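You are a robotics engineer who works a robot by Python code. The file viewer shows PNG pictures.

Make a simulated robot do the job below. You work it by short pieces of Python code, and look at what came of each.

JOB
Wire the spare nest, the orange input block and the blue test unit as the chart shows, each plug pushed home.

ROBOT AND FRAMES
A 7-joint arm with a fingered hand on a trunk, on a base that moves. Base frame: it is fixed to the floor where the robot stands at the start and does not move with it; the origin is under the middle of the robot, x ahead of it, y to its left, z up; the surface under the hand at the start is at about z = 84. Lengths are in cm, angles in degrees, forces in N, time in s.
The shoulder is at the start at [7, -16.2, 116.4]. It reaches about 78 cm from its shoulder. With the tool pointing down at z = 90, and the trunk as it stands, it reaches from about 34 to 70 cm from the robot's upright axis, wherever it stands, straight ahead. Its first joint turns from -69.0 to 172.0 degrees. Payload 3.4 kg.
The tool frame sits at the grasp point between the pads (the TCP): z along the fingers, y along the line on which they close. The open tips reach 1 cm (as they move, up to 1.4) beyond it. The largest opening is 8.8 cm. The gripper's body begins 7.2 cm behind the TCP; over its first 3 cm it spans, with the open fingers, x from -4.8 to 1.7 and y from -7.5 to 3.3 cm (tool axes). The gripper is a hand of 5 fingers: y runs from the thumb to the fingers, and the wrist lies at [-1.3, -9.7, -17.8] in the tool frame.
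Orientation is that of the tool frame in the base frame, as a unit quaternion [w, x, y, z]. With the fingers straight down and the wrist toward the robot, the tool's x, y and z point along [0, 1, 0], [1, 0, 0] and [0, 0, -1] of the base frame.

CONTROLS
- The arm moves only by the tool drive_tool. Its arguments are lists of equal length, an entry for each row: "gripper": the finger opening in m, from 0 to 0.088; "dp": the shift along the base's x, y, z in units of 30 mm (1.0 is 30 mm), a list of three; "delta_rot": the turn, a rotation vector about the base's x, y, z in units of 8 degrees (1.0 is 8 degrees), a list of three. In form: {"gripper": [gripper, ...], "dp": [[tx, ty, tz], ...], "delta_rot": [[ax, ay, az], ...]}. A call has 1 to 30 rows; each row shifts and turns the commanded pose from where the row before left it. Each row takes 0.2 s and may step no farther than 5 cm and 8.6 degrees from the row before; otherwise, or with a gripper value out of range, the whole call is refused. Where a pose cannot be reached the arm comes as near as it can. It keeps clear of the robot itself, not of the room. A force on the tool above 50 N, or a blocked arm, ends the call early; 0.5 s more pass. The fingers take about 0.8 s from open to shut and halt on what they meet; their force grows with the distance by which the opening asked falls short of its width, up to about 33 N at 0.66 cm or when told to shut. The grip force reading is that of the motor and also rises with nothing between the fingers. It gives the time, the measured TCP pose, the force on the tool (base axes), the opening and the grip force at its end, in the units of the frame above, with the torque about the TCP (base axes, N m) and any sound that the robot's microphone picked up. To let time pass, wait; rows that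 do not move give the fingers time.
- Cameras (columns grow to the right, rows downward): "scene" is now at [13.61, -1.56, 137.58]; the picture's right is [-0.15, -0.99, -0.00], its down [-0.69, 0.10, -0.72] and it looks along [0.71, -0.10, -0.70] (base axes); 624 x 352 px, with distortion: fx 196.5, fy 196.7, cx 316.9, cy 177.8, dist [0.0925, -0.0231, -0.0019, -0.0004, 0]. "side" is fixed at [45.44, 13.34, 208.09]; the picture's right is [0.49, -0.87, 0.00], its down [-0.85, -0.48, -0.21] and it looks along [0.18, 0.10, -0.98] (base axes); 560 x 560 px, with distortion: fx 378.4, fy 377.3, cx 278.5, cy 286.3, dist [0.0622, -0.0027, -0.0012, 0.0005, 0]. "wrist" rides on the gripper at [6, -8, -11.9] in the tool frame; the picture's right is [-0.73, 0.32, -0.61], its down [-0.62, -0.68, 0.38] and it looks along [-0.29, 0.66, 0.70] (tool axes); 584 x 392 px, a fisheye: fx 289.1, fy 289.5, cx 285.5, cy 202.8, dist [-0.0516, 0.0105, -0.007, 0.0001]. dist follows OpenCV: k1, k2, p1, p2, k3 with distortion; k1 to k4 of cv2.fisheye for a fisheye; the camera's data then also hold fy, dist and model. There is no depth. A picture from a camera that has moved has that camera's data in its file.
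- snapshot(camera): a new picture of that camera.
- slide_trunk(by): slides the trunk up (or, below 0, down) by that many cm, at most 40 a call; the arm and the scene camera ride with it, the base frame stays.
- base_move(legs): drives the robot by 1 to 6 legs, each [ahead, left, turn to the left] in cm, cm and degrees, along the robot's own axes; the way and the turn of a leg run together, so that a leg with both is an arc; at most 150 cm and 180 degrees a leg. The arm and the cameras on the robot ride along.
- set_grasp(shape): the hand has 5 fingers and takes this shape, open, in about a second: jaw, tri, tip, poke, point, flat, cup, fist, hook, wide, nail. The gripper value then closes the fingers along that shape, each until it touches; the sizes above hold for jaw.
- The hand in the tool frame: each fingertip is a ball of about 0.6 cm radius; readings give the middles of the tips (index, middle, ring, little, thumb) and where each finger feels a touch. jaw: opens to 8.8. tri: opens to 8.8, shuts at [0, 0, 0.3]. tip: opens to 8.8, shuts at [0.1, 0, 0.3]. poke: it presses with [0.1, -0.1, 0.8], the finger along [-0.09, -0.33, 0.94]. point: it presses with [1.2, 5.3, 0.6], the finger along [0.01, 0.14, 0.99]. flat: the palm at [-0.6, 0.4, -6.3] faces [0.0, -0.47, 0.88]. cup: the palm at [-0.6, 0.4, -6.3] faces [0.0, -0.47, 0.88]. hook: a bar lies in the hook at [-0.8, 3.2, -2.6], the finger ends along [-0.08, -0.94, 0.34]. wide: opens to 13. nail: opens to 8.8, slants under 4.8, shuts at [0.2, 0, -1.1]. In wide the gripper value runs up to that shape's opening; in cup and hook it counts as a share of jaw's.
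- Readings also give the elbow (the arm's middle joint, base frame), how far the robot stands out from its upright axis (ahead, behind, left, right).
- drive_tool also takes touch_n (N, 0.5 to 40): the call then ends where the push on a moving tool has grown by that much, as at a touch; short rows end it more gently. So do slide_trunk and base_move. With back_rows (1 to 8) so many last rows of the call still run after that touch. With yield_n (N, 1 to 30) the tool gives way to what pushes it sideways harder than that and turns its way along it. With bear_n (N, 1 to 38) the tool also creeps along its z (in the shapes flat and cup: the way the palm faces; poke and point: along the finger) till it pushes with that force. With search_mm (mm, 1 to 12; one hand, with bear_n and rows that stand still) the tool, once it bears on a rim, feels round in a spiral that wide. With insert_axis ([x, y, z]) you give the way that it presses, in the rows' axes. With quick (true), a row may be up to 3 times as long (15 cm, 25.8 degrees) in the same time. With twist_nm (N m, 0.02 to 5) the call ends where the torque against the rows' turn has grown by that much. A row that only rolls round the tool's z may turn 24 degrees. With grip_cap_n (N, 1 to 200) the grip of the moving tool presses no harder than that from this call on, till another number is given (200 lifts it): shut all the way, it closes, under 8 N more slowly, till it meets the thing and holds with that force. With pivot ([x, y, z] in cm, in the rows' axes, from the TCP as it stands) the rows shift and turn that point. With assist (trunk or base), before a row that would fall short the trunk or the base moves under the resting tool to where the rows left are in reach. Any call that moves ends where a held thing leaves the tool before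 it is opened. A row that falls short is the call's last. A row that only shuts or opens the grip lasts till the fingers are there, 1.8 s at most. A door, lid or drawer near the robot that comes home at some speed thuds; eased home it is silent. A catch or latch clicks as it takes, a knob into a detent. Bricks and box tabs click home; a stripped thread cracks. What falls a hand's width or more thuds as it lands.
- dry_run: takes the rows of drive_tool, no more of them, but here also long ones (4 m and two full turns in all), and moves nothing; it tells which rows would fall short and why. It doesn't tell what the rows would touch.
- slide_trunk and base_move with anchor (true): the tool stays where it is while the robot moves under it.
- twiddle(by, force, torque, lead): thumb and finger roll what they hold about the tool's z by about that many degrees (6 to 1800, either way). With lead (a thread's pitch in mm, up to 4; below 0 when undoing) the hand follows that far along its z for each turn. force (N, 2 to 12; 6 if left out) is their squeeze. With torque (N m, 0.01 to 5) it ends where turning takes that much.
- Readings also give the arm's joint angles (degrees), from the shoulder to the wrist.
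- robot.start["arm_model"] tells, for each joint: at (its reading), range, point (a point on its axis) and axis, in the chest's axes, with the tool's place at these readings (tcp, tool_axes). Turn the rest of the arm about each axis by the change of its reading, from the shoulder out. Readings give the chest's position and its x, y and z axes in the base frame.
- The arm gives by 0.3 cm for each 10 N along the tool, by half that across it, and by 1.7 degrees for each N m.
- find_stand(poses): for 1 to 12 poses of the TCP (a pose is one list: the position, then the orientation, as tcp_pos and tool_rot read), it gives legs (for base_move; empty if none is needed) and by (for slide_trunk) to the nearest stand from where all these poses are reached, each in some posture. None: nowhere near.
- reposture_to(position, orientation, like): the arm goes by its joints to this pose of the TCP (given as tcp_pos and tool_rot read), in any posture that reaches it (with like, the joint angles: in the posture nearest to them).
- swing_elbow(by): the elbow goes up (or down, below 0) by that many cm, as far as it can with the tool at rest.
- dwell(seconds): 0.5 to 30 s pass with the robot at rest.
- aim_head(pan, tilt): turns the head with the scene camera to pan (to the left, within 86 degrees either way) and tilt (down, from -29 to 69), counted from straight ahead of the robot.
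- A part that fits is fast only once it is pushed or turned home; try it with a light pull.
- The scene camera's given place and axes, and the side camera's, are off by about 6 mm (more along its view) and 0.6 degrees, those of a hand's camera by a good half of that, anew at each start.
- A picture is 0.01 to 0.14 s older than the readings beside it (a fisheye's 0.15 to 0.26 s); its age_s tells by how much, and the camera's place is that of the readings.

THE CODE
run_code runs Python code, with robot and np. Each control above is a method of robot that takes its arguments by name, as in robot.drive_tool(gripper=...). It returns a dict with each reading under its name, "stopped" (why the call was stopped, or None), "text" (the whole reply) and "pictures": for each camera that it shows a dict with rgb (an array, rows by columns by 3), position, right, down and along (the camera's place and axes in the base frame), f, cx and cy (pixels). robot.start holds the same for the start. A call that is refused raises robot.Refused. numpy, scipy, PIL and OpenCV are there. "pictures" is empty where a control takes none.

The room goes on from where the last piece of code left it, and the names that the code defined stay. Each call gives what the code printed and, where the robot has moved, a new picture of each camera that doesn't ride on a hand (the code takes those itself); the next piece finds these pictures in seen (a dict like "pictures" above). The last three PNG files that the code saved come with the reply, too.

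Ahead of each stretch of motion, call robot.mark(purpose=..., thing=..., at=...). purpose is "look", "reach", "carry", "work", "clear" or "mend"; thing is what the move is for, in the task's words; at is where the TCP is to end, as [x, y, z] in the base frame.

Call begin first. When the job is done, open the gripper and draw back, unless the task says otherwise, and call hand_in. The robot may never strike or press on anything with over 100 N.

Request:
begin()

```text
The code runs in /workdir/runs/start0.
t: 0.0
tcp_pos: [49.44, -23.58, 115.25]
tool_rot: [-0.001, 0.707, 0.708, 0.0]
wrist_force: [0.3, 0.7, -0.2]
torque: [0.0, 0.0, 0.02]
opening: 8.76
finger_force: 0.0
shape: jaw
fingertips: [[0.48, 4.92, 0.18], [-0.87, 4.98, 0.29], [-2.3, 4.97, 0.03], [-3.57, 4.73, -1.66], [0.01, -5.01, 0.14]]
joint angles: [121.5, 61.7, -95.9, 109.7, 83.9, -80.9, 48.6]
elbow: [22.05, -41.83, 125.08]
trunk travel left (down, up): [-65.0, 29.0]
robot x, y, heading: [-0.22, 0.09, -0.0]
stands out: [55.9, 26.1, 26.1, 48.9]
chest position: [0.03, -0.28, 116.34]
chest axes: [[1.0, 0.0, -0.0006], [0.0, 1.0, 0.002], [0.0006, -0.002, 1.0]]
head pan, tilt: [-8.5, 44.2]
at 0 s; pictures: scene, side
```

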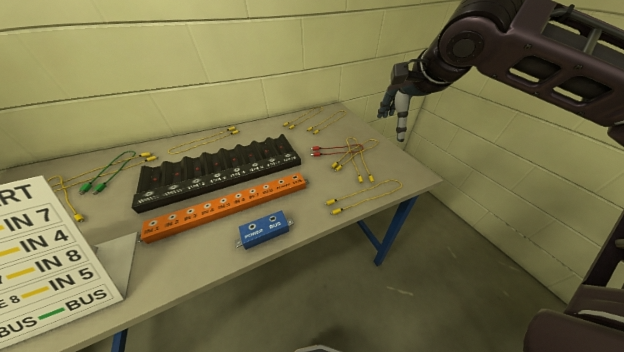

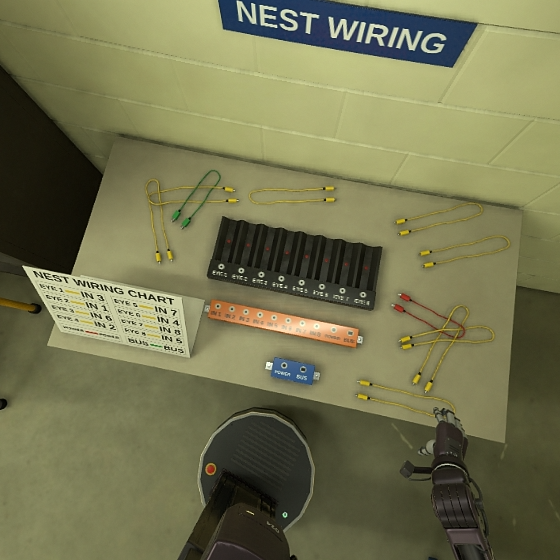

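```python
import numpy as np, cv2, json
from PIL import Image
print(robot.start.keys())
for k,v in robot.start.items():
    if k not in('pictures',): print(k, v)
for c,p in robot.start['pictures'].items():
    print(c,{k:(v if k!='rgb' else v.shape) for k,v in p.items()})
def save(img,name,scale=1,box=None):
    if box is not None:
        x0,y0,x1,y1=box; img=img[y0:y1,x0:x1]
    im=cv2.resize(img,None,fx=scale,fy=scale,interpolation=cv2.INTER_CUBIC)
    Image.fromarray(im).save(name)
P=robot.start['pictures']
save(P['side']['rgb'],'a.png',6,(10,250,220,370))
save(P['side']['rgb'],'b.png',3,(120,140,540,440))
save(P['scene']['rgb'],'c.png',2.5)
```

```text
dict_keys(['stopped', 'text', 't', 'tcp_pos', 'tool_rot', 'wrist_force', 'torque', 'opening', 'finger_force', 'shape', 'fingertips', 'joint angles', 'elbow', 'trunk travel left (down, up)', 'robot x, y, heading', 'stands out', 'chest position', 'chest axes', 'head pan, tilt', 'pictures', 'arm_model'])
stopped None
text t: 0.0
tcp_pos: [49.44, -23.58, 115.25]
tool_rot: [-0.001, 0.707, 0.708, 0.0]
wrist_force: [0.3, 0.7, -0.2]
torque: [0.0, 0.0, 0.02]
opening: 8.76
finger_force: 0.0
shape: jaw
fingertips: [[0.48, 4.92, 0.18], [-0.87, 4.98, 0.29], [-2.3, 4.97, 0.03], [-3.57, 4.73, -1.66], [0.01, -5.01, 0.14]]
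joint angles: [121.5, 61.7, -95.9, 109.7, 83.9, -80.9, 48.6]
elbow: [22.05, -41.83, 125.08]
trunk travel left (down, up): [-65.0, 29.0]
robot x, y, heading: [-0.22, 0.09, -0.0]
stands out: [55.9, 26.1, 26.1, 48.9]
chest position: [0.03, -0.28, 116.34]
chest axes: [[1.0, 0.0, -0.0006], [0.0, 1.0, 0.002], [0.0006, -0.002, 1.0]]
head pan, tilt: [-8.5, 44.2]
t 0.0
tcp_pos [49.44, -23.58, 115.25]
tool_rot [-0.001, 0.707, 0.708, 0.0]
wrist_force [0.3, 0.7, -0.2]
torque [0.0, 0.0, 0.02]
opening 8.76
finger_force 0.0
shape jaw
fingertips [[0.48, 4.92, 0.18], [-0.87, 4.98, 0.29], [-2.3, 4.97, 0.03], [-3.57, 4.73, -1.66], [0.01, -5.01, 0.14]]
joint angles [121.5, 61.7, -95.9, 109.7, 83.9, -80.9, 48.6]
elbow [22.05, -41.83, 125.08]
trunk travel left (down, up) [-65.0, 29.0]
robot x, y, heading [-0.22, 0.09, -0.0]
stands out [55.9, 26.1, 26.1, 48.9]
chest position [0.03, -0.28, 116.34]
chest axes [[1.0, 0.0, -0.0006], [0.0, 1.0, 0.002], [0.0006, -0.002, 1.0]]
head pan, tilt [-8.5, 44.2]
arm_model {'at': [121.51, 61.69, -95.86, 109.66, 83.86, -80.86, 48.57], 'range': [[-66.0, 170.0], [-23.0, 147.0], [-147.0, 147.0], [2.0, 144.0], [-164.0, 164.0], [-81.0, 81.0], [-172.0, 172.0]], 'point': [[6.93, -9.28, 0.02], [6.93, -15.93, 0.04], [10.68, -24.09, 2.35], [21.7, -41.77, 8.81], [28.71, -37.49, 12.05], [39.67, -24.33, 16.74], [42.98, -24.35, 12.35]], 'axis': [[0.0, -1.0, 0.002], [0.5231, -0.0017, -0.8523], [0.4041, -0.8799, 0.2498], [-0.4437, 0.0503, 0.8948], [0.6172, 0.741, 0.2645], [0.5985, -0.6604, 0.4535], [0.6023, -0.0024, -0.7983]], 'slides': [False, False, False, False, False, False, False], 'tcp': [49.36, -23.13, -1.04], 'tool_axes': [[0.0, 1.0, -0.003], [1.0, 0.0, 0.0006], [0.0006, -0.003, -1.0]]}
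scene {'position': array([ 13.61,  -1.56, 137.58]), 'right': array([-0.1481, -0.989 , -0.0019]), 'down': array([-0.6894,  0.1046, -0.7168]), 'along': array([ 0.7091, -0.1048, -0.6973]), 'f': 196.5, 'cx': 316.9, 'cy': 177.8, 'fy': 196.7, 'dist': array([ 0.0925, -0.0231, -0.0019, -0.0004,  0.    ]), 'model': 'radial', 'age_s': 0.041, 'rgb': (352, 624, 3)}
wrist {'position': array([ 41.5 , -17.52, 127.06]), 'right': array([ 0.3236, -0.7271,  0.6055]), 'down': array([-0.6809, -0.6233, -0.3845]), 'along': array([ 0.657 , -0.2879, -0.6968]), 'f': 289.1, 'cx': 285.5, 'cy': 202.8, 'fy': 289.5, 'dist': array([-0.0516,  0.0105, -0.007 ,  0.0001]), 'model': 'fisheye', 'age_s': 0.229, 'rgb': (392, 584, 3)}
side {'position': array([ 45.44,  13.34, 208.09]), 'right': array([ 0.4869, -0.8735,  0.    ]), 'down': array([-0.8548, -0.4765, -0.2056]), 'along': array([ 0.1796,  0.1001, -0.9786]), 'f': 378.4, 'cx': 278.5, 'cy': 286.3, 'fy': 377.3, 'dist': array([ 0.0622, -0.0027, -0.0012,  0.0005,  0.    ]), 'model': 'radial', 'age_s': 0.101, 'rgb': (560, 560, 3)}
at 0 s; pictures: a.png, b.png, c.png
```

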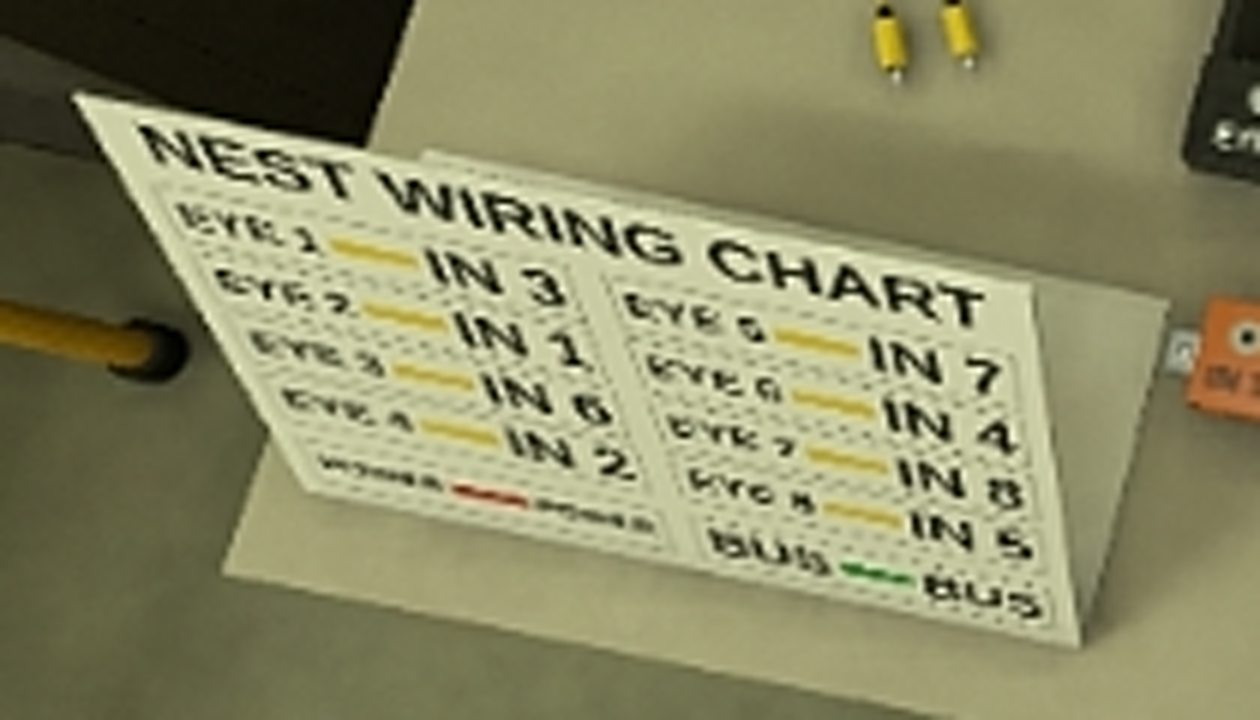

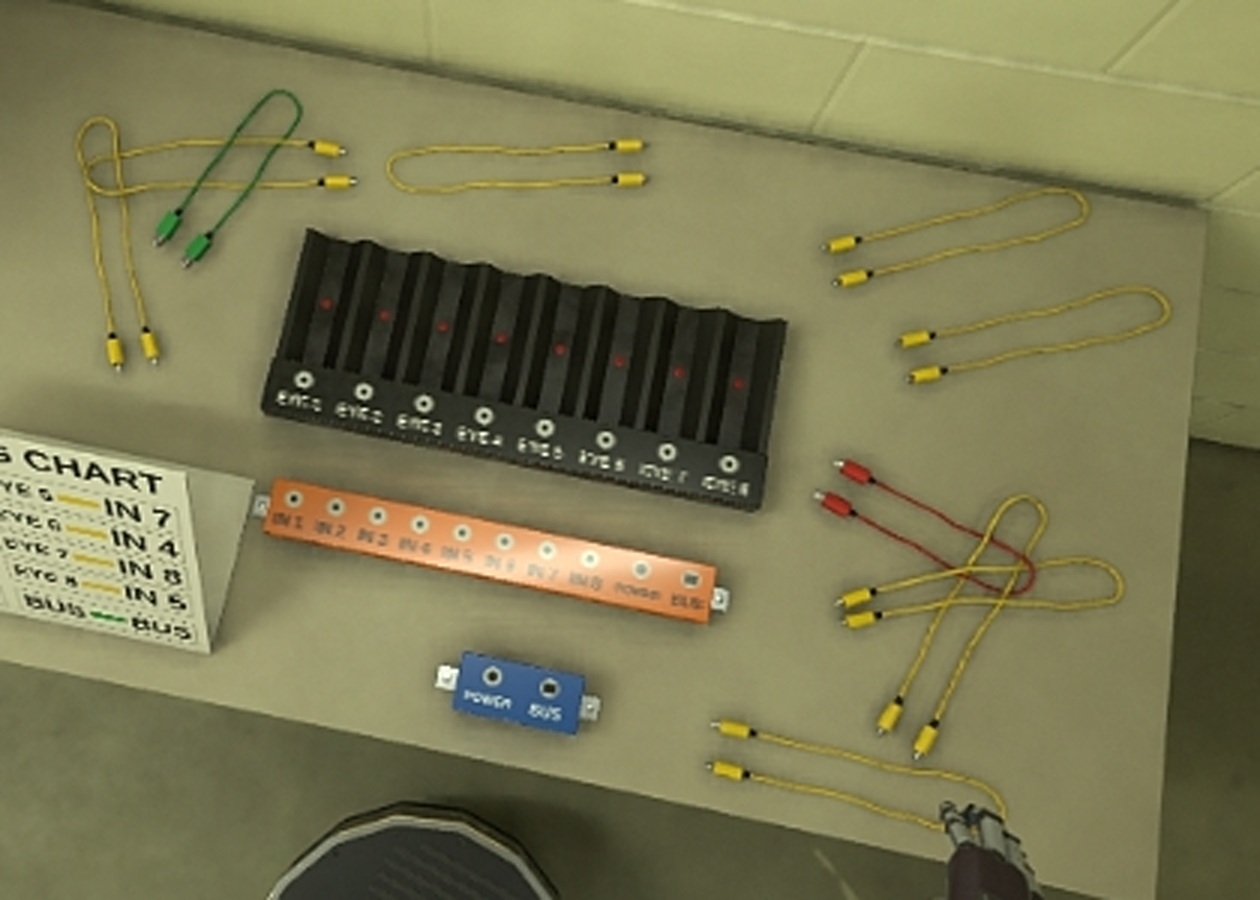

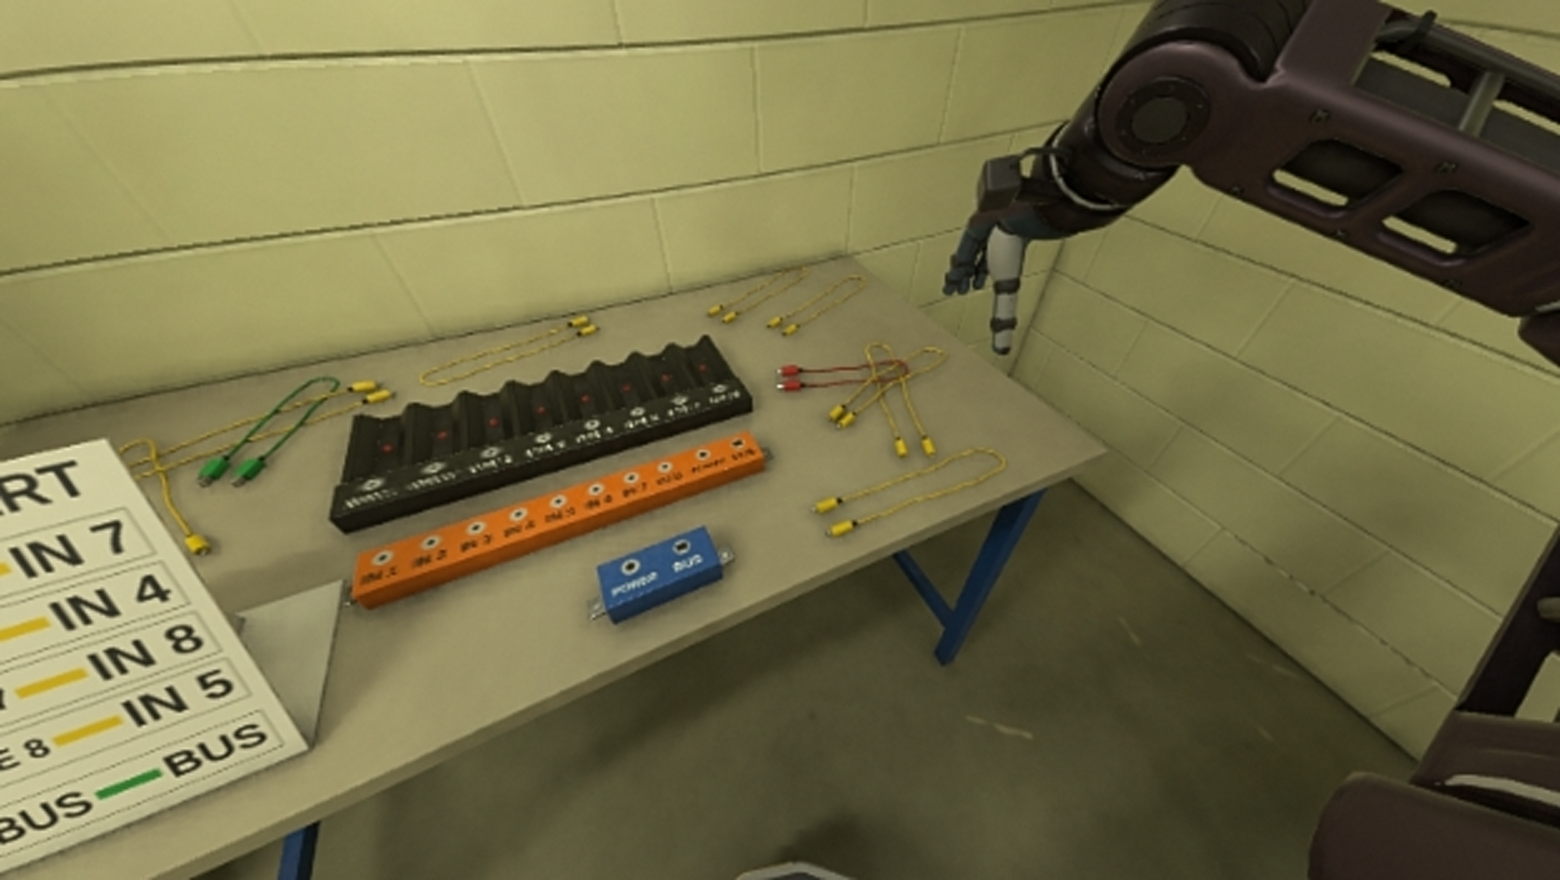

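```python
import time
from scipy.spatial.transform import Rotation as Rot
def KD(p):
    return np.array([[p['f'],0,p['cx']],[0,p.get('fy',p['f']),p['cy']],[0,0,1.]]), np.array(p['dist'],float)
def Rc(p): return np.array([p['right'],p['down'],p['along']],float)
def rays(p,uv):
    uv=np.array(uv,float).reshape(-1,1,2); K,D=KD(p)
    if p['model']=='fisheye': n=cv2.fisheye.undistortPoints(uv,K,D).reshape(-1,2)
    else: n=cv2.undistortPointsIter(uv,K,D,None,None,(3,100,1e-9)).reshape(-1,2)
    d=np.c_[n,np.ones(len(n))]@Rc(p)
    return d/np.linalg.norm(d,axis=1,keepdims=True)
def onz(p,uv,z):
    d=rays(p,uv); o=np.array(p['position'],float)
    return o+d*((z-o[2])/d[:,2])[:,None]
def proj(p,X):
    X=np.array(X,float).reshape(-1,3); K,D=KD(p)
    c=(X-np.array(p['position']))@Rc(p).T
    if p['model']=='fisheye':
        r=np.hypot(c[:,0],c[:,1])+1e-12; th=np.arctan2(r,c[:,2])
        td=th*(1+D[0]*th**2+D[1]*th**4+D[2]*th**6+D[3]*th**8)
        return np.c_[K[0,0]*td*c[:,0]/r+K[0,2],K[1,1]*td*c[:,1]/r+K[1,2]]
    return cv2.projectPoints(c.reshape(-1,1,3),np.zeros(3),np.zeros(3),K,D)[0].reshape(-1,2)
def tri(obs):
    A=np.zeros((3,3));b=np.zeros(3);L=[]
    for p,uv in obs:
        d=rays(p,uv)[0];o=np.array(p['position'],float);M=np.eye(3)-np.outer(d,d);A+=M;b+=M@o;L.append((M,o))
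    X=np.linalg.solve(A,b)
    return X,[round(float(np.linalg.norm(M@(X-o))),2) for M,o in L]
def ortho(p,x0,x1,y0,y1,z,s=10,grid=5):
    # top view: up = +x, left = +y
    xs=np.arange(x1,x0,-1/s);ys=np.arange(y1,y0,-1/s)
    Y,X=np.meshgrid(ys,xs)
    uv=proj(p,np.c_[X.ravel(),Y.ravel(),np.full(X.size,z)]).reshape(X.shape+(2,)).astype(np.float32)
    im=cv2.remap(p['rgb'],uv[...,0],uv[...,1],cv2.INTER_CUBIC)
    if grid:
        for x in np.arange(np.ceil(x0/grid)*grid,x1,grid):
            r=int((x1-x)*s);cv2.line(im,(0,r),(8,r),(0,255,255),1);cv2.putText(im,'%g'%x,(10,r+4),0,0.4,(0,255,255),1)
            for y in np.arange(np.ceil(y0/grid)*grid,y1,grid):
                cv2.circle(im,(int((y1-y)*s),r),1,(0,255,255),-1)
        for y in np.arange(np.ceil(y0/grid)*grid,y1,grid):
            c=int((y1-y)*s);cv2.line(im,(c,0),(c,8),(0,255,255),1);cv2.putText(im,'%g'%y,(c-10,20),0,0.4,(0,255,255),1)
    return im
save(ortho(P['side'],15,125,-45,95,84,10),'a.png')
save(P['wrist']['rgb'],'b.png',2.5)
save(ortho(P['scene'],15,125,-45,95,84,10),'c.png')
```

```text
at 0 s; pictures: a.png, b.png, c.png
```

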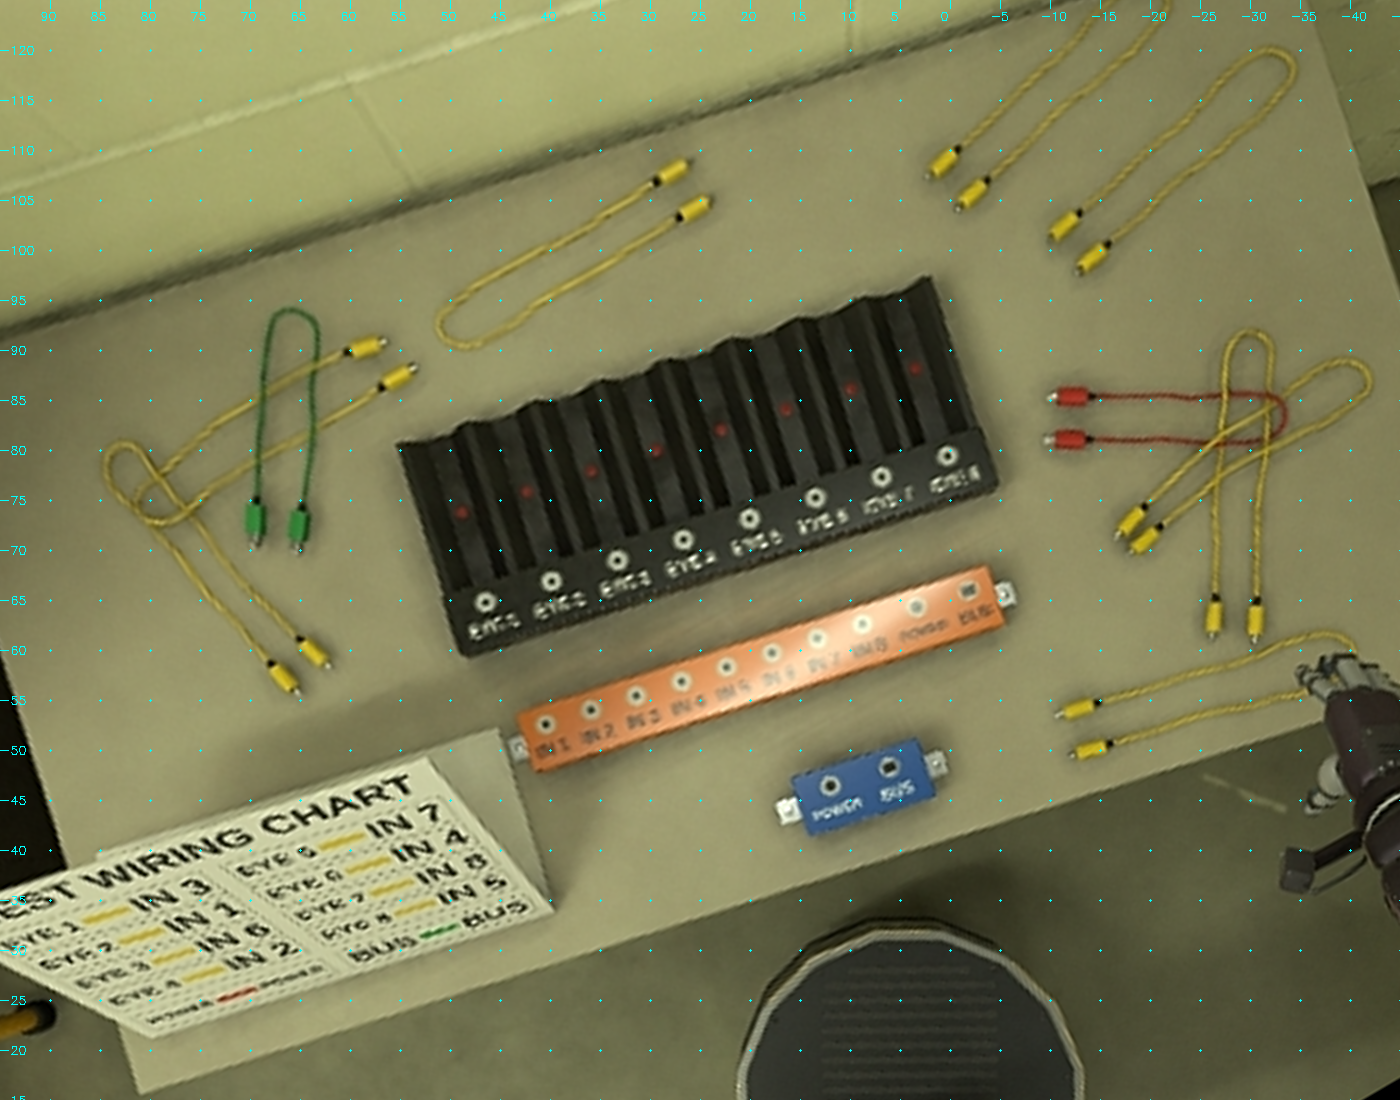

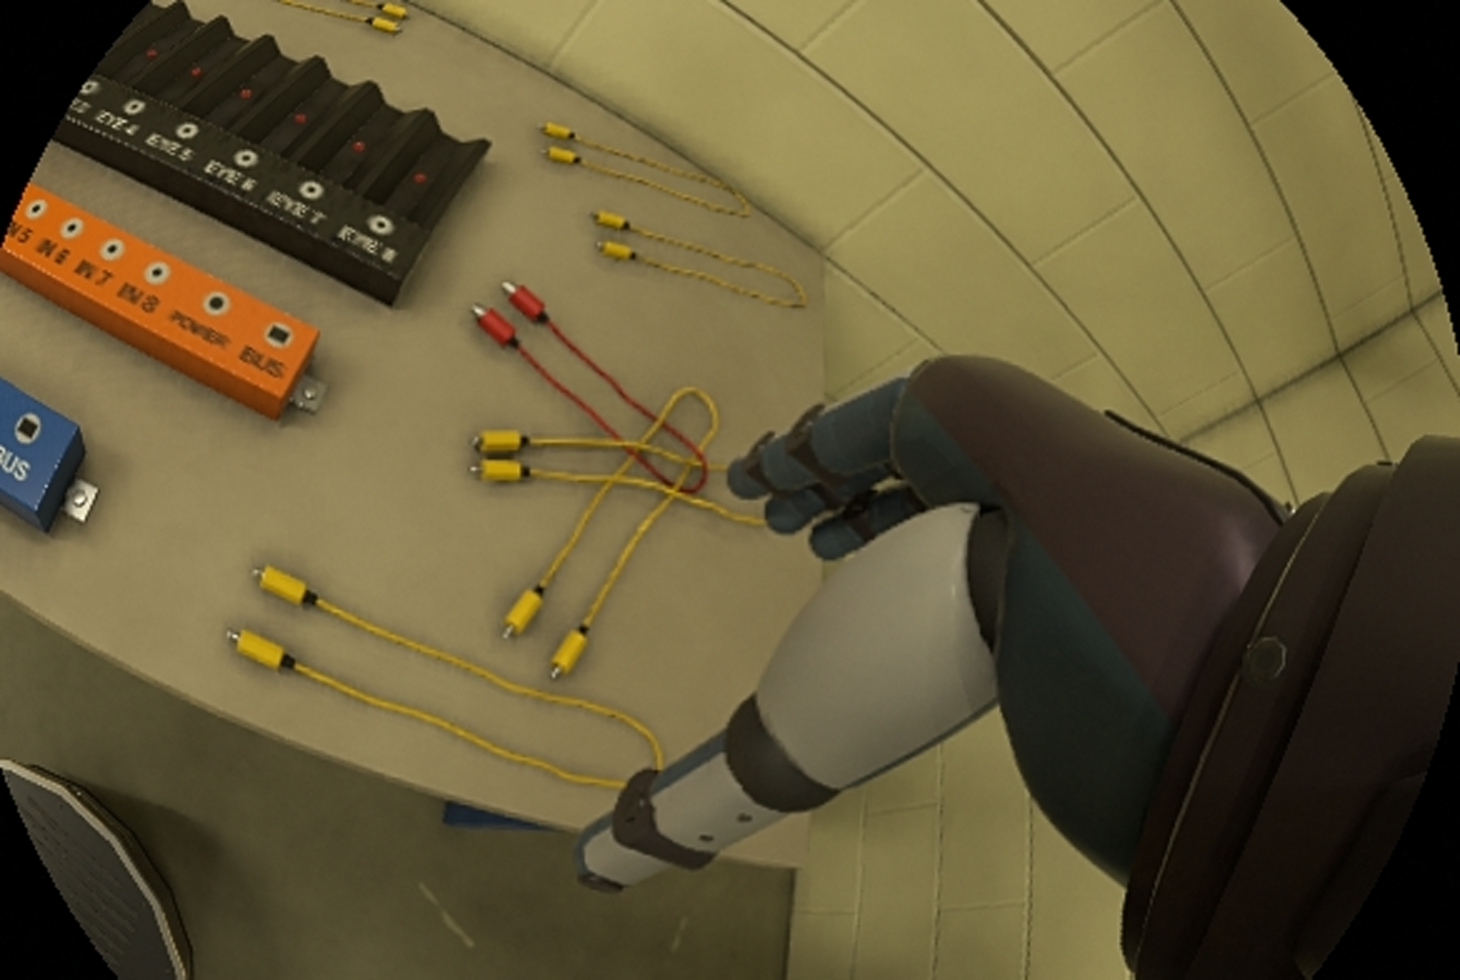

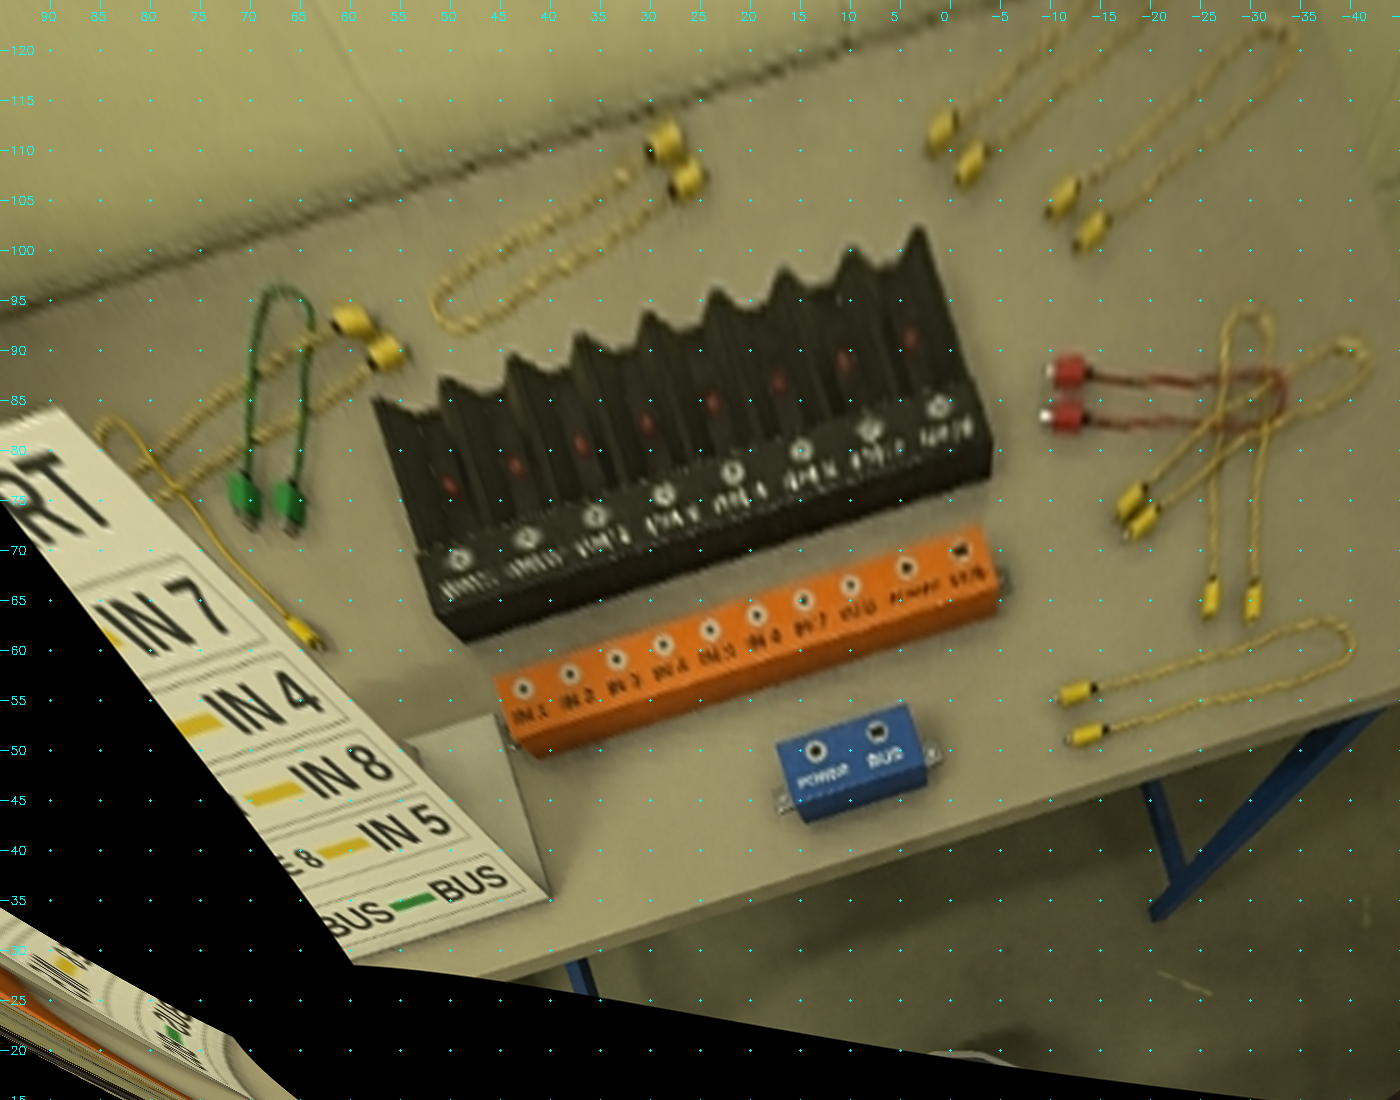

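```python
W=P['wrist']
save(W['rgb'],'a.png',7,(0,60,200,220))
save(W['rgb'],'b.png',6,(80,100,320,330))
save(P['side']['rgb'],'c.png',4,(160,380,520,560))
```

```text
at 0 s; pictures: a.png, b.png, c.png
```

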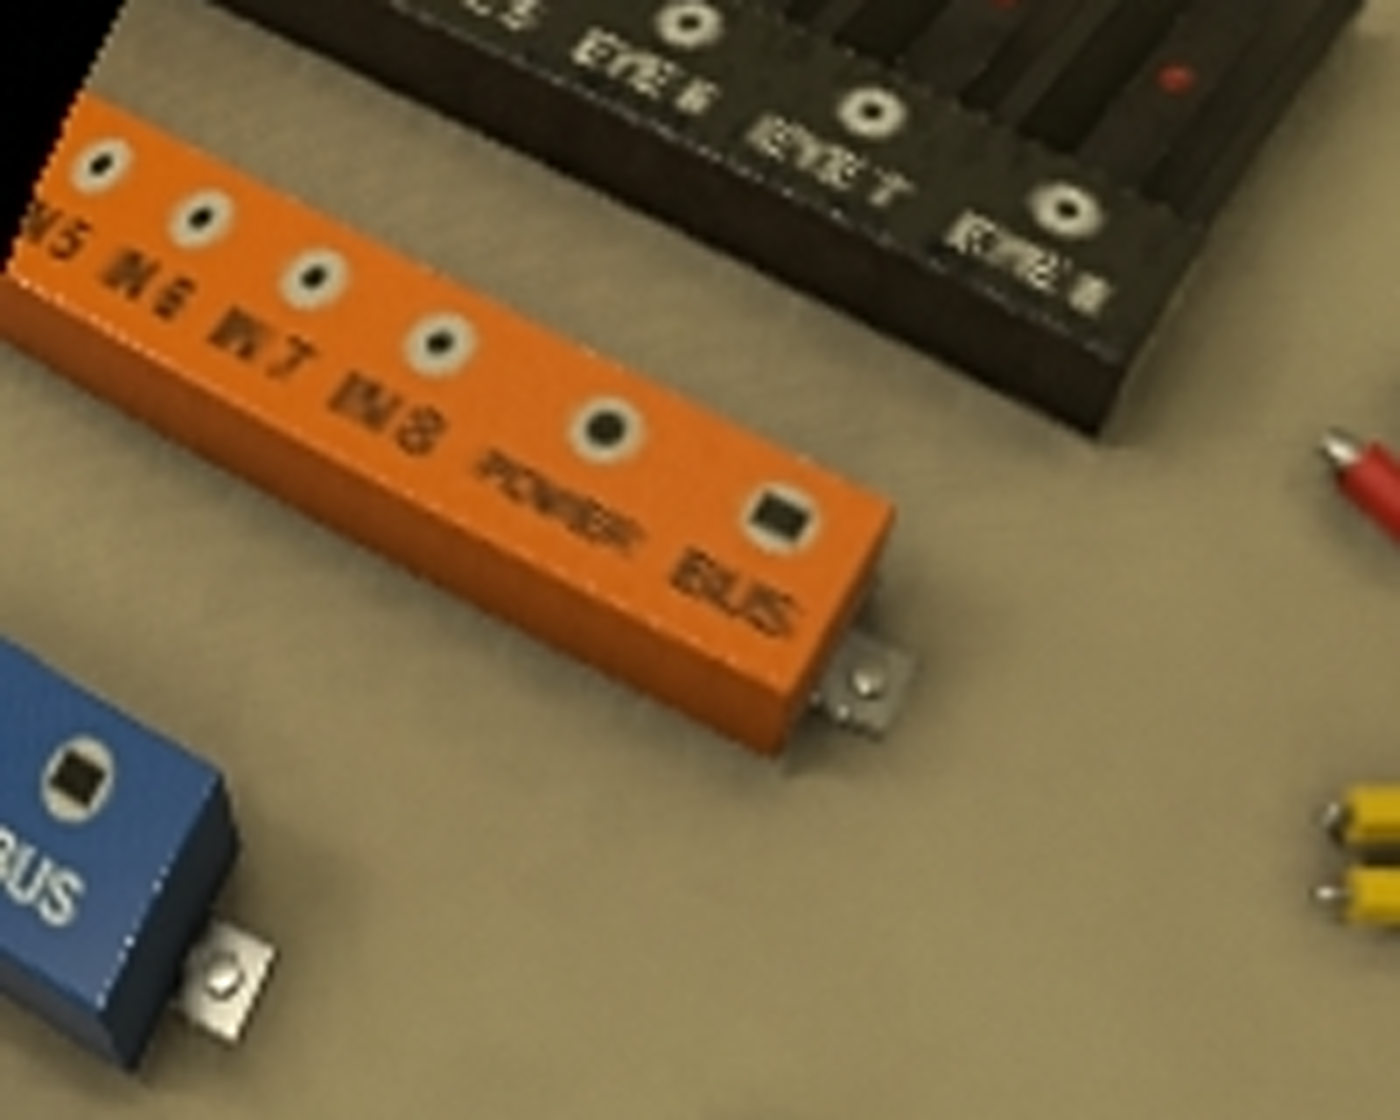

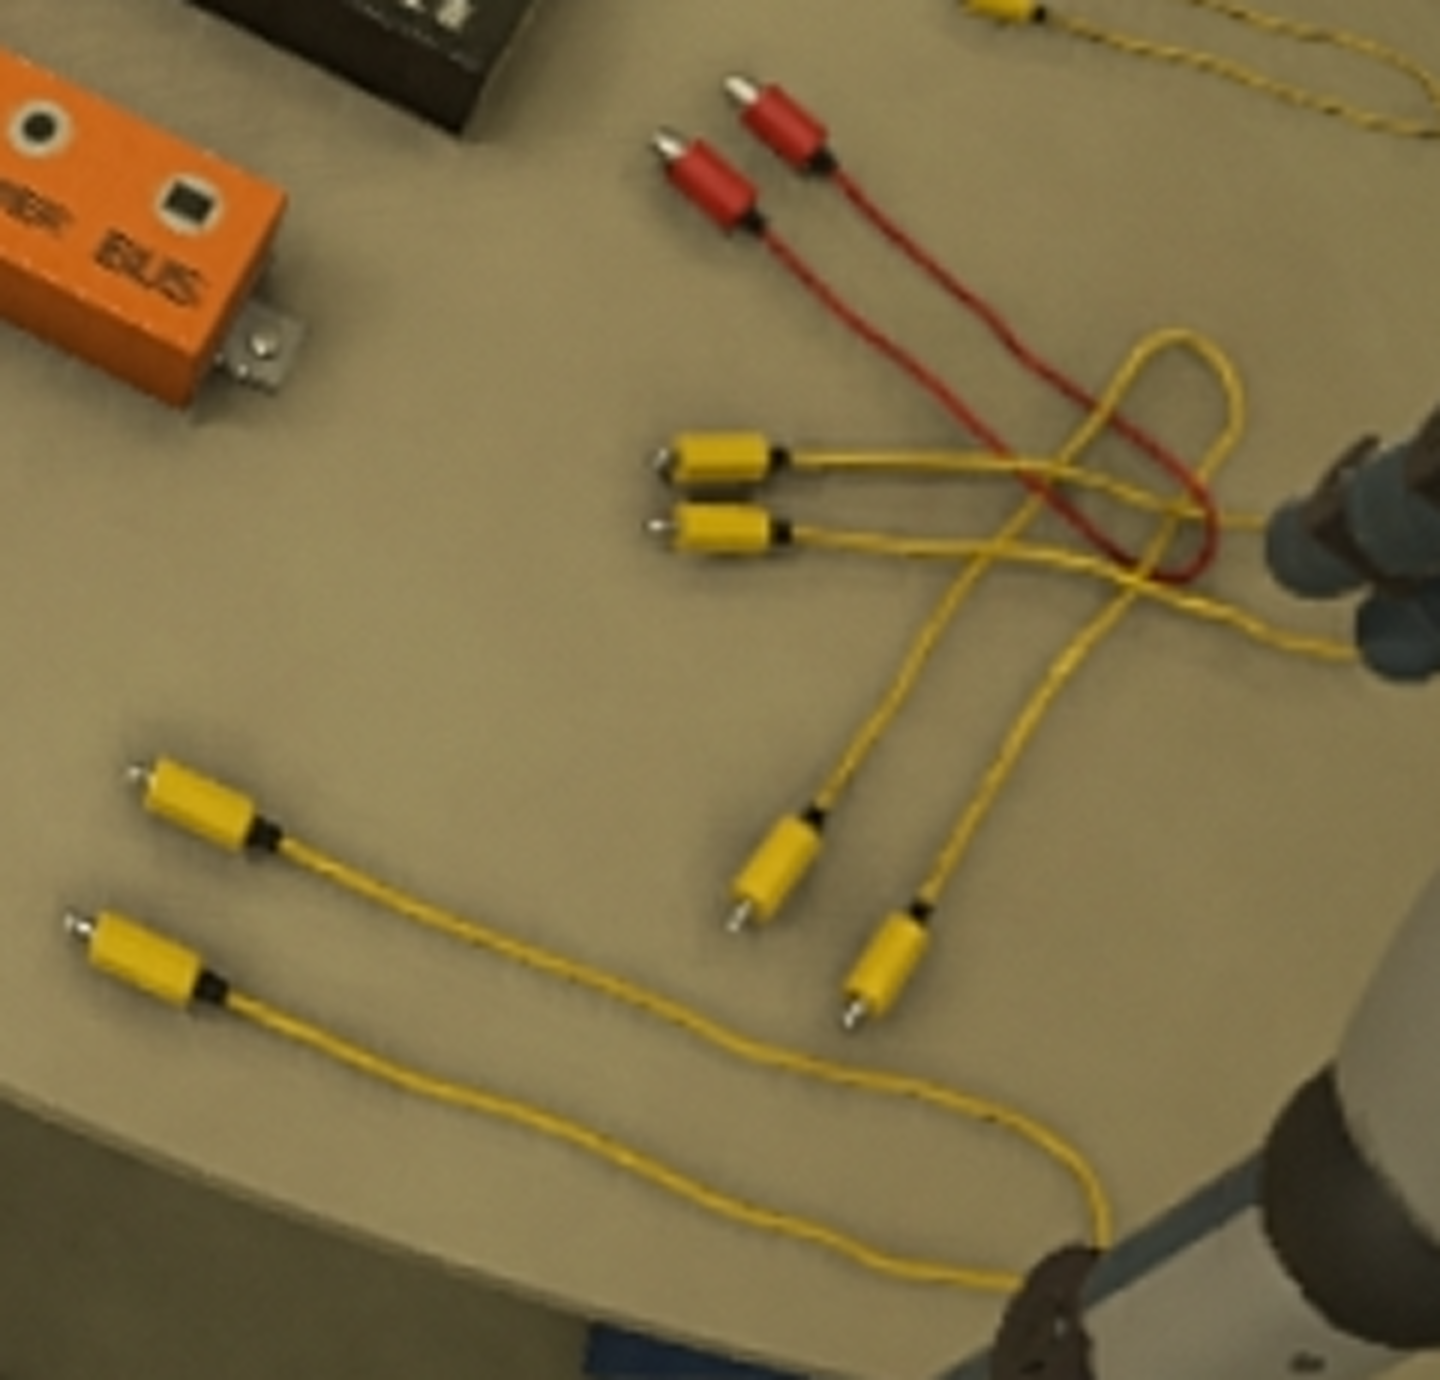

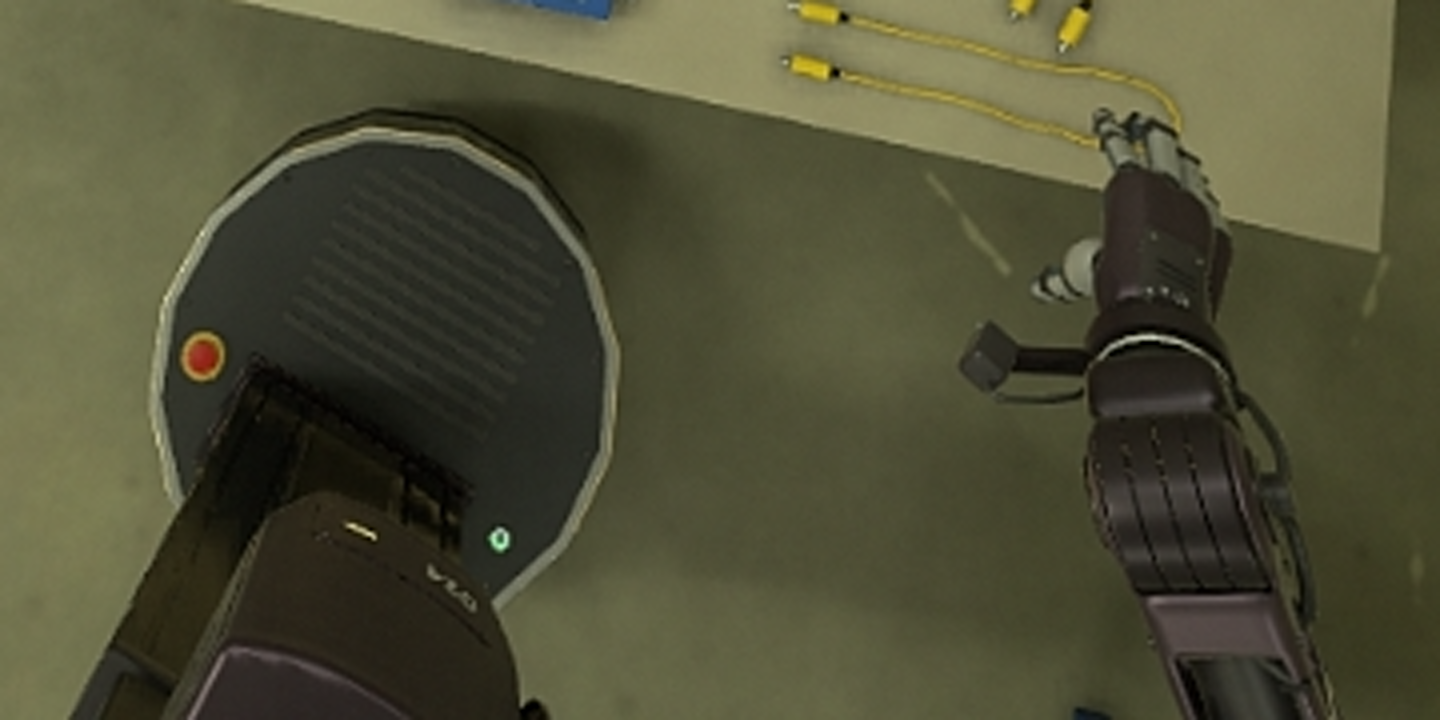

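```python
from scipy.optimize import least_squares
from scipy import ndimage as ndi
np.set_printoptions(precision=2,suppress=True,linewidth=160)
# rough positions from side ortho (z=84 plane) -> pixels
rough={'E1':(64.8,46.5),'E2':(66.9,39.9),'E3':(69.0,33.3),'E4':(71.1,26.7),'E5':(73.2,20.1),'E6':(75.3,13.5),'E7':(77.4,6.9),'E8':(79.5,0.3),
'I1':(52.6,40.4),'I2':(54.0,35.9),'I3':(55.5,31.4),'I4':(56.9,26.9),'I5':(58.4,22.4),'I6':(59.8,17.8),'I7':(61.2,13.3),'I8':(62.7,8.8),'IP':(64.3,3.3),'IB':(66.0,-1.9),'TP':(46.5,12.0),'TB':(48.3,6.1)}
rs={'E1':(69.1,49.0),'E2':(71.2,42.2),'E3':(73.4,35.4),'E4':(75.6,28.5),'E5':(77.8,21.7),'E6':(80,14.9),'E7':(82.2,8),'E8':(84.3,1.2),
'I1':(56.1,42.7),'I2':(57.6,38),'I3':(59.1,33.4),'I4':(60.6,28.7),'I5':(62.1,24),'I6':(63.5,19.3),'I7':(65,14.7),'I8':(66.5,10),'IP':(68.2,4.3),'IB':(69.9,-1.1),'TP':(49.9,13.4),'TB':(51.8,7.3)}
def patch(p,c,z,r=1.6,s=20):
    g=np.arange(-r,r+1e-6,1/s);A,B=np.meshgrid(g,g,indexing='ij')
    uv=proj(p,np.c_[c[0]+A.ravel(),c[1]+B.ravel(),np.full(A.size,z)]).reshape(A.shape+(2,)).astype(np.float32)
    return cv2.remap(p['rgb'].astype(np.float32),uv[...,0],uv[...,1],cv2.INTER_CUBIC),A,B
def ringfit(p,c,z,iters=3,r=1.5):
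    # centre by point symmetry of the blue channel
    c=np.array(c[:2],float)
    for it in range(iters):
        im,A,B=patch(p,c,z,r=2.0); b=im[...,2]
        rr=np.hypot(A,B); n=b.shape[0]//2
        def cost(d):
            m=rr<1.15
            i=A[m]*20;j=B[m]*20
            v1=ndi.map_coordinates(b,[n+d[0]*20+i,n+d[1]*20+j],order=1);v2=ndi.map_coordinates(b,[n+d[0]*20-i,n+d[1]*20-j],order=1)
            return v1-v2
        r_=least_squares(cost,[0.001,0.001],diff_step=None,x_scale=0.1,jac='3-point',bounds=(-0.6,0.6))
        c=c+r_.x
    return c
obs0={}
for k in rough:
    c=ringfit(P['side'],rough[k],84);u1=proj(P['side'],[*c,84])[0]
    c2=ringfit(P['scene'],rs[k],84);u2=proj(P['scene'],[*c2,84])[0]
    X,e=tri([(P['side'],u1),(P['scene'],u2)])
    obs0[k]={'side':u1,'scene':u2,'X':X}
    print(k,u1,u2,X,e,proj(W,X)[0])
```

```text
E1 [220.84 266.15] [148.41 193.35] [64.27 45.04 88.52] [0.28, 0.28] [ 5.48 21.73]
E2 [240.81 270.12] [173.18 186.69] [66.24 38.72 88.54] [0.22, 0.22] [18.75 26.54]
E3 [260.85 274.13] [195.78 180.48] [68.18 32.41 88.62] [0.15, 0.15] [34.38 32.44]
E4 [280.92 278.15] [216.91 174.85] [70.17 26.1  88.58] [0.1, 0.1] [52.72 40.16]
E5 [301.19 282.15] [236.45 169.34] [72.15 19.76 88.66] [0.06, 0.06] [73.95 49.08]
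E6 [321.47 286.18] [254.56 164.25] [74.13 13.45 88.71] [0.03, 0.03] [97.74 59.7 ]
E7 [341.98 290.22] [271.46 159.78] [76.17  7.16 88.56] [0.05, 0.05] [123.88  72.5 ]
E8 [362.57 294.27] [287.34 155.01] [78.14  0.86 88.7 ] [0.08, 0.08] [152.04  85.75]
I1 [217.48 305.8 ] [152.6  222.65] [52.51 39.28 88.42] [0.26, 0.26] [-27.37  59.11]
I2 [231.5  308.61] [171.9  216.46] [53.86 34.94 88.45] [0.22, 0.22] [-19.43  63.37]
I3 [245.5  311.49] [189.95 210.63] [55.19 30.59 88.51] [0.18, 0.18] [-10.19  68.25]
I4 [259.54 314.36] [206.91 205.24] [56.53 26.27 88.52] [0.13, 0.13] [ 0.61 74.02]
I5 [273.58 317.19] [222.88 200.08] [57.89 21.95 88.54] [0.1, 0.1] [13.15 80.5 ]
I6 [287.75 320.22] [237.86 195.24] [59.2  17.6  88.61] [0.05, 0.05] [27.3  87.84]
I7 [302.01 323.25] [252.08 190.62] [60.52 13.25 88.67] [0.0, 0.0] [43.41 96.07]
I8 [316.19 325.79] [265.53 186.26] [62.01  8.98 88.55] [0.02, 0.02] [ 61.82 105.15]
IP [333.24 329.1 ] [280.7  181.33] [63.71  3.84 88.48] [0.05, 0.05] [ 85.84 117.06]
IB [349.88 332.65] [294.5  176.79] [65.25 -1.15 88.53] [0.11, 0.11] [110.84 129.45]
TP [283.71 364.98] [251.67 226.19] [46.42 12.04 89.15] [0.01, 0.01] [-13.65 152.46]
TB [302.74 369.  ] [272.24 218.19] [48.19  6.42 89.16] [0.04, 0.04] [  8.87 167.21]
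at 0 s; pictures: none, as the robot has not moved
```

```python
for k in ['E4','E5','E6','E7','E8','I5','I6','I7','I8','IP','IB','TB']:
    X=obs0[k]['X'];c=ringfit(W,X,X[2],iters=5);u=proj(W,[*c,X[2]])[0];obs0[k]['wrist']=u
    print(k,u,c-X[:2])
def corr(p,d):
    # d: 3 shift (cm, camera axes) + 3 rotvec (rad, camera axes)
    q=dict(p);R=Rc(p)
    U,_,Vt=np.linalg.svd(R);R=U@Vt
    q['position']=np.array(p['position'])+d[:3]@R
    R2=Rot.from_rotvec(d[3:]).as_matrix().T@R
    q['right'],q['down'],q['along']=R2
    return q
def colcent(p,c,z,col,r=2.2,s=15):
    im,A,B=patch(p,c,z,r,s)
    R_,G_,B_=im[...,0],im[...,1],im[...,2]
    if col=='y': m=(R_+G_)/2-B_; 
    if col=='r': m=R_-G_
    if col=='g': m=G_-R_
    lo=np.median(m);hi=np.percentile(m,98);mk=m>(lo+hi)/2
    mk=ndi.binary_opening(mk,np.ones((9,9)))
    lab,n=ndi.label(mk);best=None
    for i in range(1,n+1):
        mm=lab==i;cc=np.array([A[mm].mean(),B[mm].mean()])
        if best is None or np.hypot(*cc)<best[0]: best=(np.hypot(*cc),cc,mm)
    _,cc,mm=best;C=np.cov(np.array([A[mm],B[mm]]));w,v=np.linalg.eigh(C)
    return np.array(c[:2])+cc,np.degrees(np.arctan2(v[1,1],v[0,1])),np.sqrt(12*w)
plugs0={'A1':((54.1,-12.8),'y'),'A2':((50,-14.1),'y'),'B1':((63.3,-26.4),'y'),'B2':((62.9,-30.5),'y'),'C1':((72.7,-18),'y'),'C2':((71,-19.4),'y'),
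'R1':((85.3,-12.2),'r'),'R2':((81.1,-11.9),'r'),'D1':((102.4,-11.4),'y'),'D2':((99.1,-14.1),'y'),'F1':((108.7,0.6),'y'),'F2':((105.5,-2.2),'y'),
'H1':((107.8,27.7),'y'),'H2':((104.1,25.6),'y'),'J1':((90.3,58.5),'y'),'J2':((87.2,55.2),'y'),'K1':((57.2,66.6),'y'),'K2':((59.7,63.6),'y'),'G1':((73,69.4),'g'),'G2':((72.4,65),'g')}
pobs={}
for k,(c,col) in plugs0.items():
    cc,ang,sz=colcent(P['side'],c,84,col);u=proj(P['side'],[*cc,84])[0];pobs[k]={'side':u}
    X=onz(P['side'],u,85.3)[0];s_=''
    for cn in ['scene','wrist']:
        uu=proj(P[cn],X)[0];h,w=P[cn]['rgb'].shape[:2]
        if cn=='wrist' and k[0] in 'HJKG' or cn=='scene' and k[0] in 'KC': continue
        c2,a2,s2=colcent(P[cn],X,85.3,col);pobs[k][cn]=proj(P[cn],[*c2,85.3])[0];s_+=' %s %s %.0f %s'%(cn,c2,a2,s2)
    print(k,X,round(ang),sz,s_)
```

```text
E4 [52.79 35.87] [0.77 1.43]
E5 [72.75 44.6 ] [0.61 1.49]
E6 [95.72 55.62] [0.42 1.31]
E7 [124.74  73.22] [ 0.   -0.27]
E8 [158.52  82.22] [ 1.8  -0.14]
I5 [13.16 80.47] [0. 0.]
I6 [28.75 87.99] [ 0.2  -0.28]
I7 [44.87 96.21] [ 0.19 -0.25]
I8 [ 63.03 105.32] [ 0.14 -0.2 ]
IP [ 86.73 117.37] [ 0.08 -0.16]
IB [111.73 129.95] [ 0.05 -0.18]
TB [  5.5  161.55] [0.09 1.25]
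A1 [ 54.08 -12.57  85.3 ] 108 [1.21 2.59]  scene [ 54.78 -12.21] 112 [1.39 2.5 ] wrist [ 53.88 -12.38] 104 [1.18 2.54]
A2 [ 50.04 -13.82  85.3 ] 105 [1.19 2.64]  scene [ 50.73 -13.35] 110 [1.31 2.51] wrist [ 49.86 -13.55] 105 [1.19 2.55]
B1 [ 63.14 -25.94  85.3 ] 174 [1.27 2.53]  scene [ 63.98 -25.49] 170 [1.3  2.64] wrist [ 62.85 -25.68] 175 [1.16 2.68]
B2 [ 62.82 -30.05  85.3 ] 176 [1.3  2.53]  scene [ 63.57 -29.59] 169 [1.28 2.62] wrist [ 62.48 -29.76] 176 [1.16 2.67]
C1 [ 72.69 -17.8   85.3 ] 138 [1.09 2.47]  wrist [ 72.4  -17.67] 138 [1.16 2.63]
C2 [ 70.74 -19.14  85.3 ] 132 [1.08 2.46]  wrist [ 70.45 -19.05] 133 [1.18 2.53]
R1 [ 84.96 -11.99  85.3 ] 93 [1.57 2.56]  scene [ 86.09 -11.69] 127 [1.98 2.15] wrist [ 84.71 -11.87] 87 [2.1  2.57]
R2 [ 80.69 -11.74  85.3 ] 89 [1.55 2.64]  scene [ 81.73 -11.46] 134 [2.16 2.29] wrist [ 80.48 -11.6 ] 82 [2.01 2.69]
D1 [101.91 -11.15  85.3 ] 133 [1.2  2.64]  scene [103.04 -11.02] 149 [1.58 2.41] wrist [101.57 -11.34] 140 [1.49 2.62]
D2 [ 98.75 -13.95  85.3 ] 131 [1.21 2.57]  scene [ 99.77 -13.86] 150 [1.61 2.58] wrist [ 98.31 -14.06] 141 [1.48 2.65]
F1 [108.16   0.79  85.3 ] 134 [1.23 2.47]  scene [109.4    0.91] 154 [1.66 2.13] wrist [107.94   0.54] 146 [1.68 2.51]
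F2 [105.06  -2.07  85.3 ] 135 [1.23 2.55]  scene [106.18  -1.94] 146 [1.72 2.41] wrist [104.84  -2.37] 142 [1.59 2.64]
H1 [107.22  27.61  85.3 ] 122 [1.37 2.51]  scene [108.48  27.74] 148 [1.78 1.97]
H2 [103.62  25.45  85.3 ] 123 [1.33 2.47]  scene [104.81  25.59] 158 [2.03 2.13]
J1 [89.86 58.04 85.3 ] 107 [1.36 2.47]  scene [91.16 58.37] 74 [1.71 2.52]
J2 [86.84 54.9  85.3 ] 119 [1.34 2.45]  scene [88.   55.08] 87 [2.09 2.38]
K1 [57.14 66.23 85.3 ] -136 [1.24 2.45] 
K2 [59.65 63.24 85.3 ] 48 [1.21 2.47] 
G1 [72.88 69.01 85.3 ] -179 [1.57 2.56]  scene [73.99 69.02] 46 [1.92 2.47]
G2 [72.21 64.7  85.3 ] 174 [1.56 2.55]  scene [73.33 64.74] -142 [1.92 2.31]
at 0 s; pictures: none, as the robot has not moved
```

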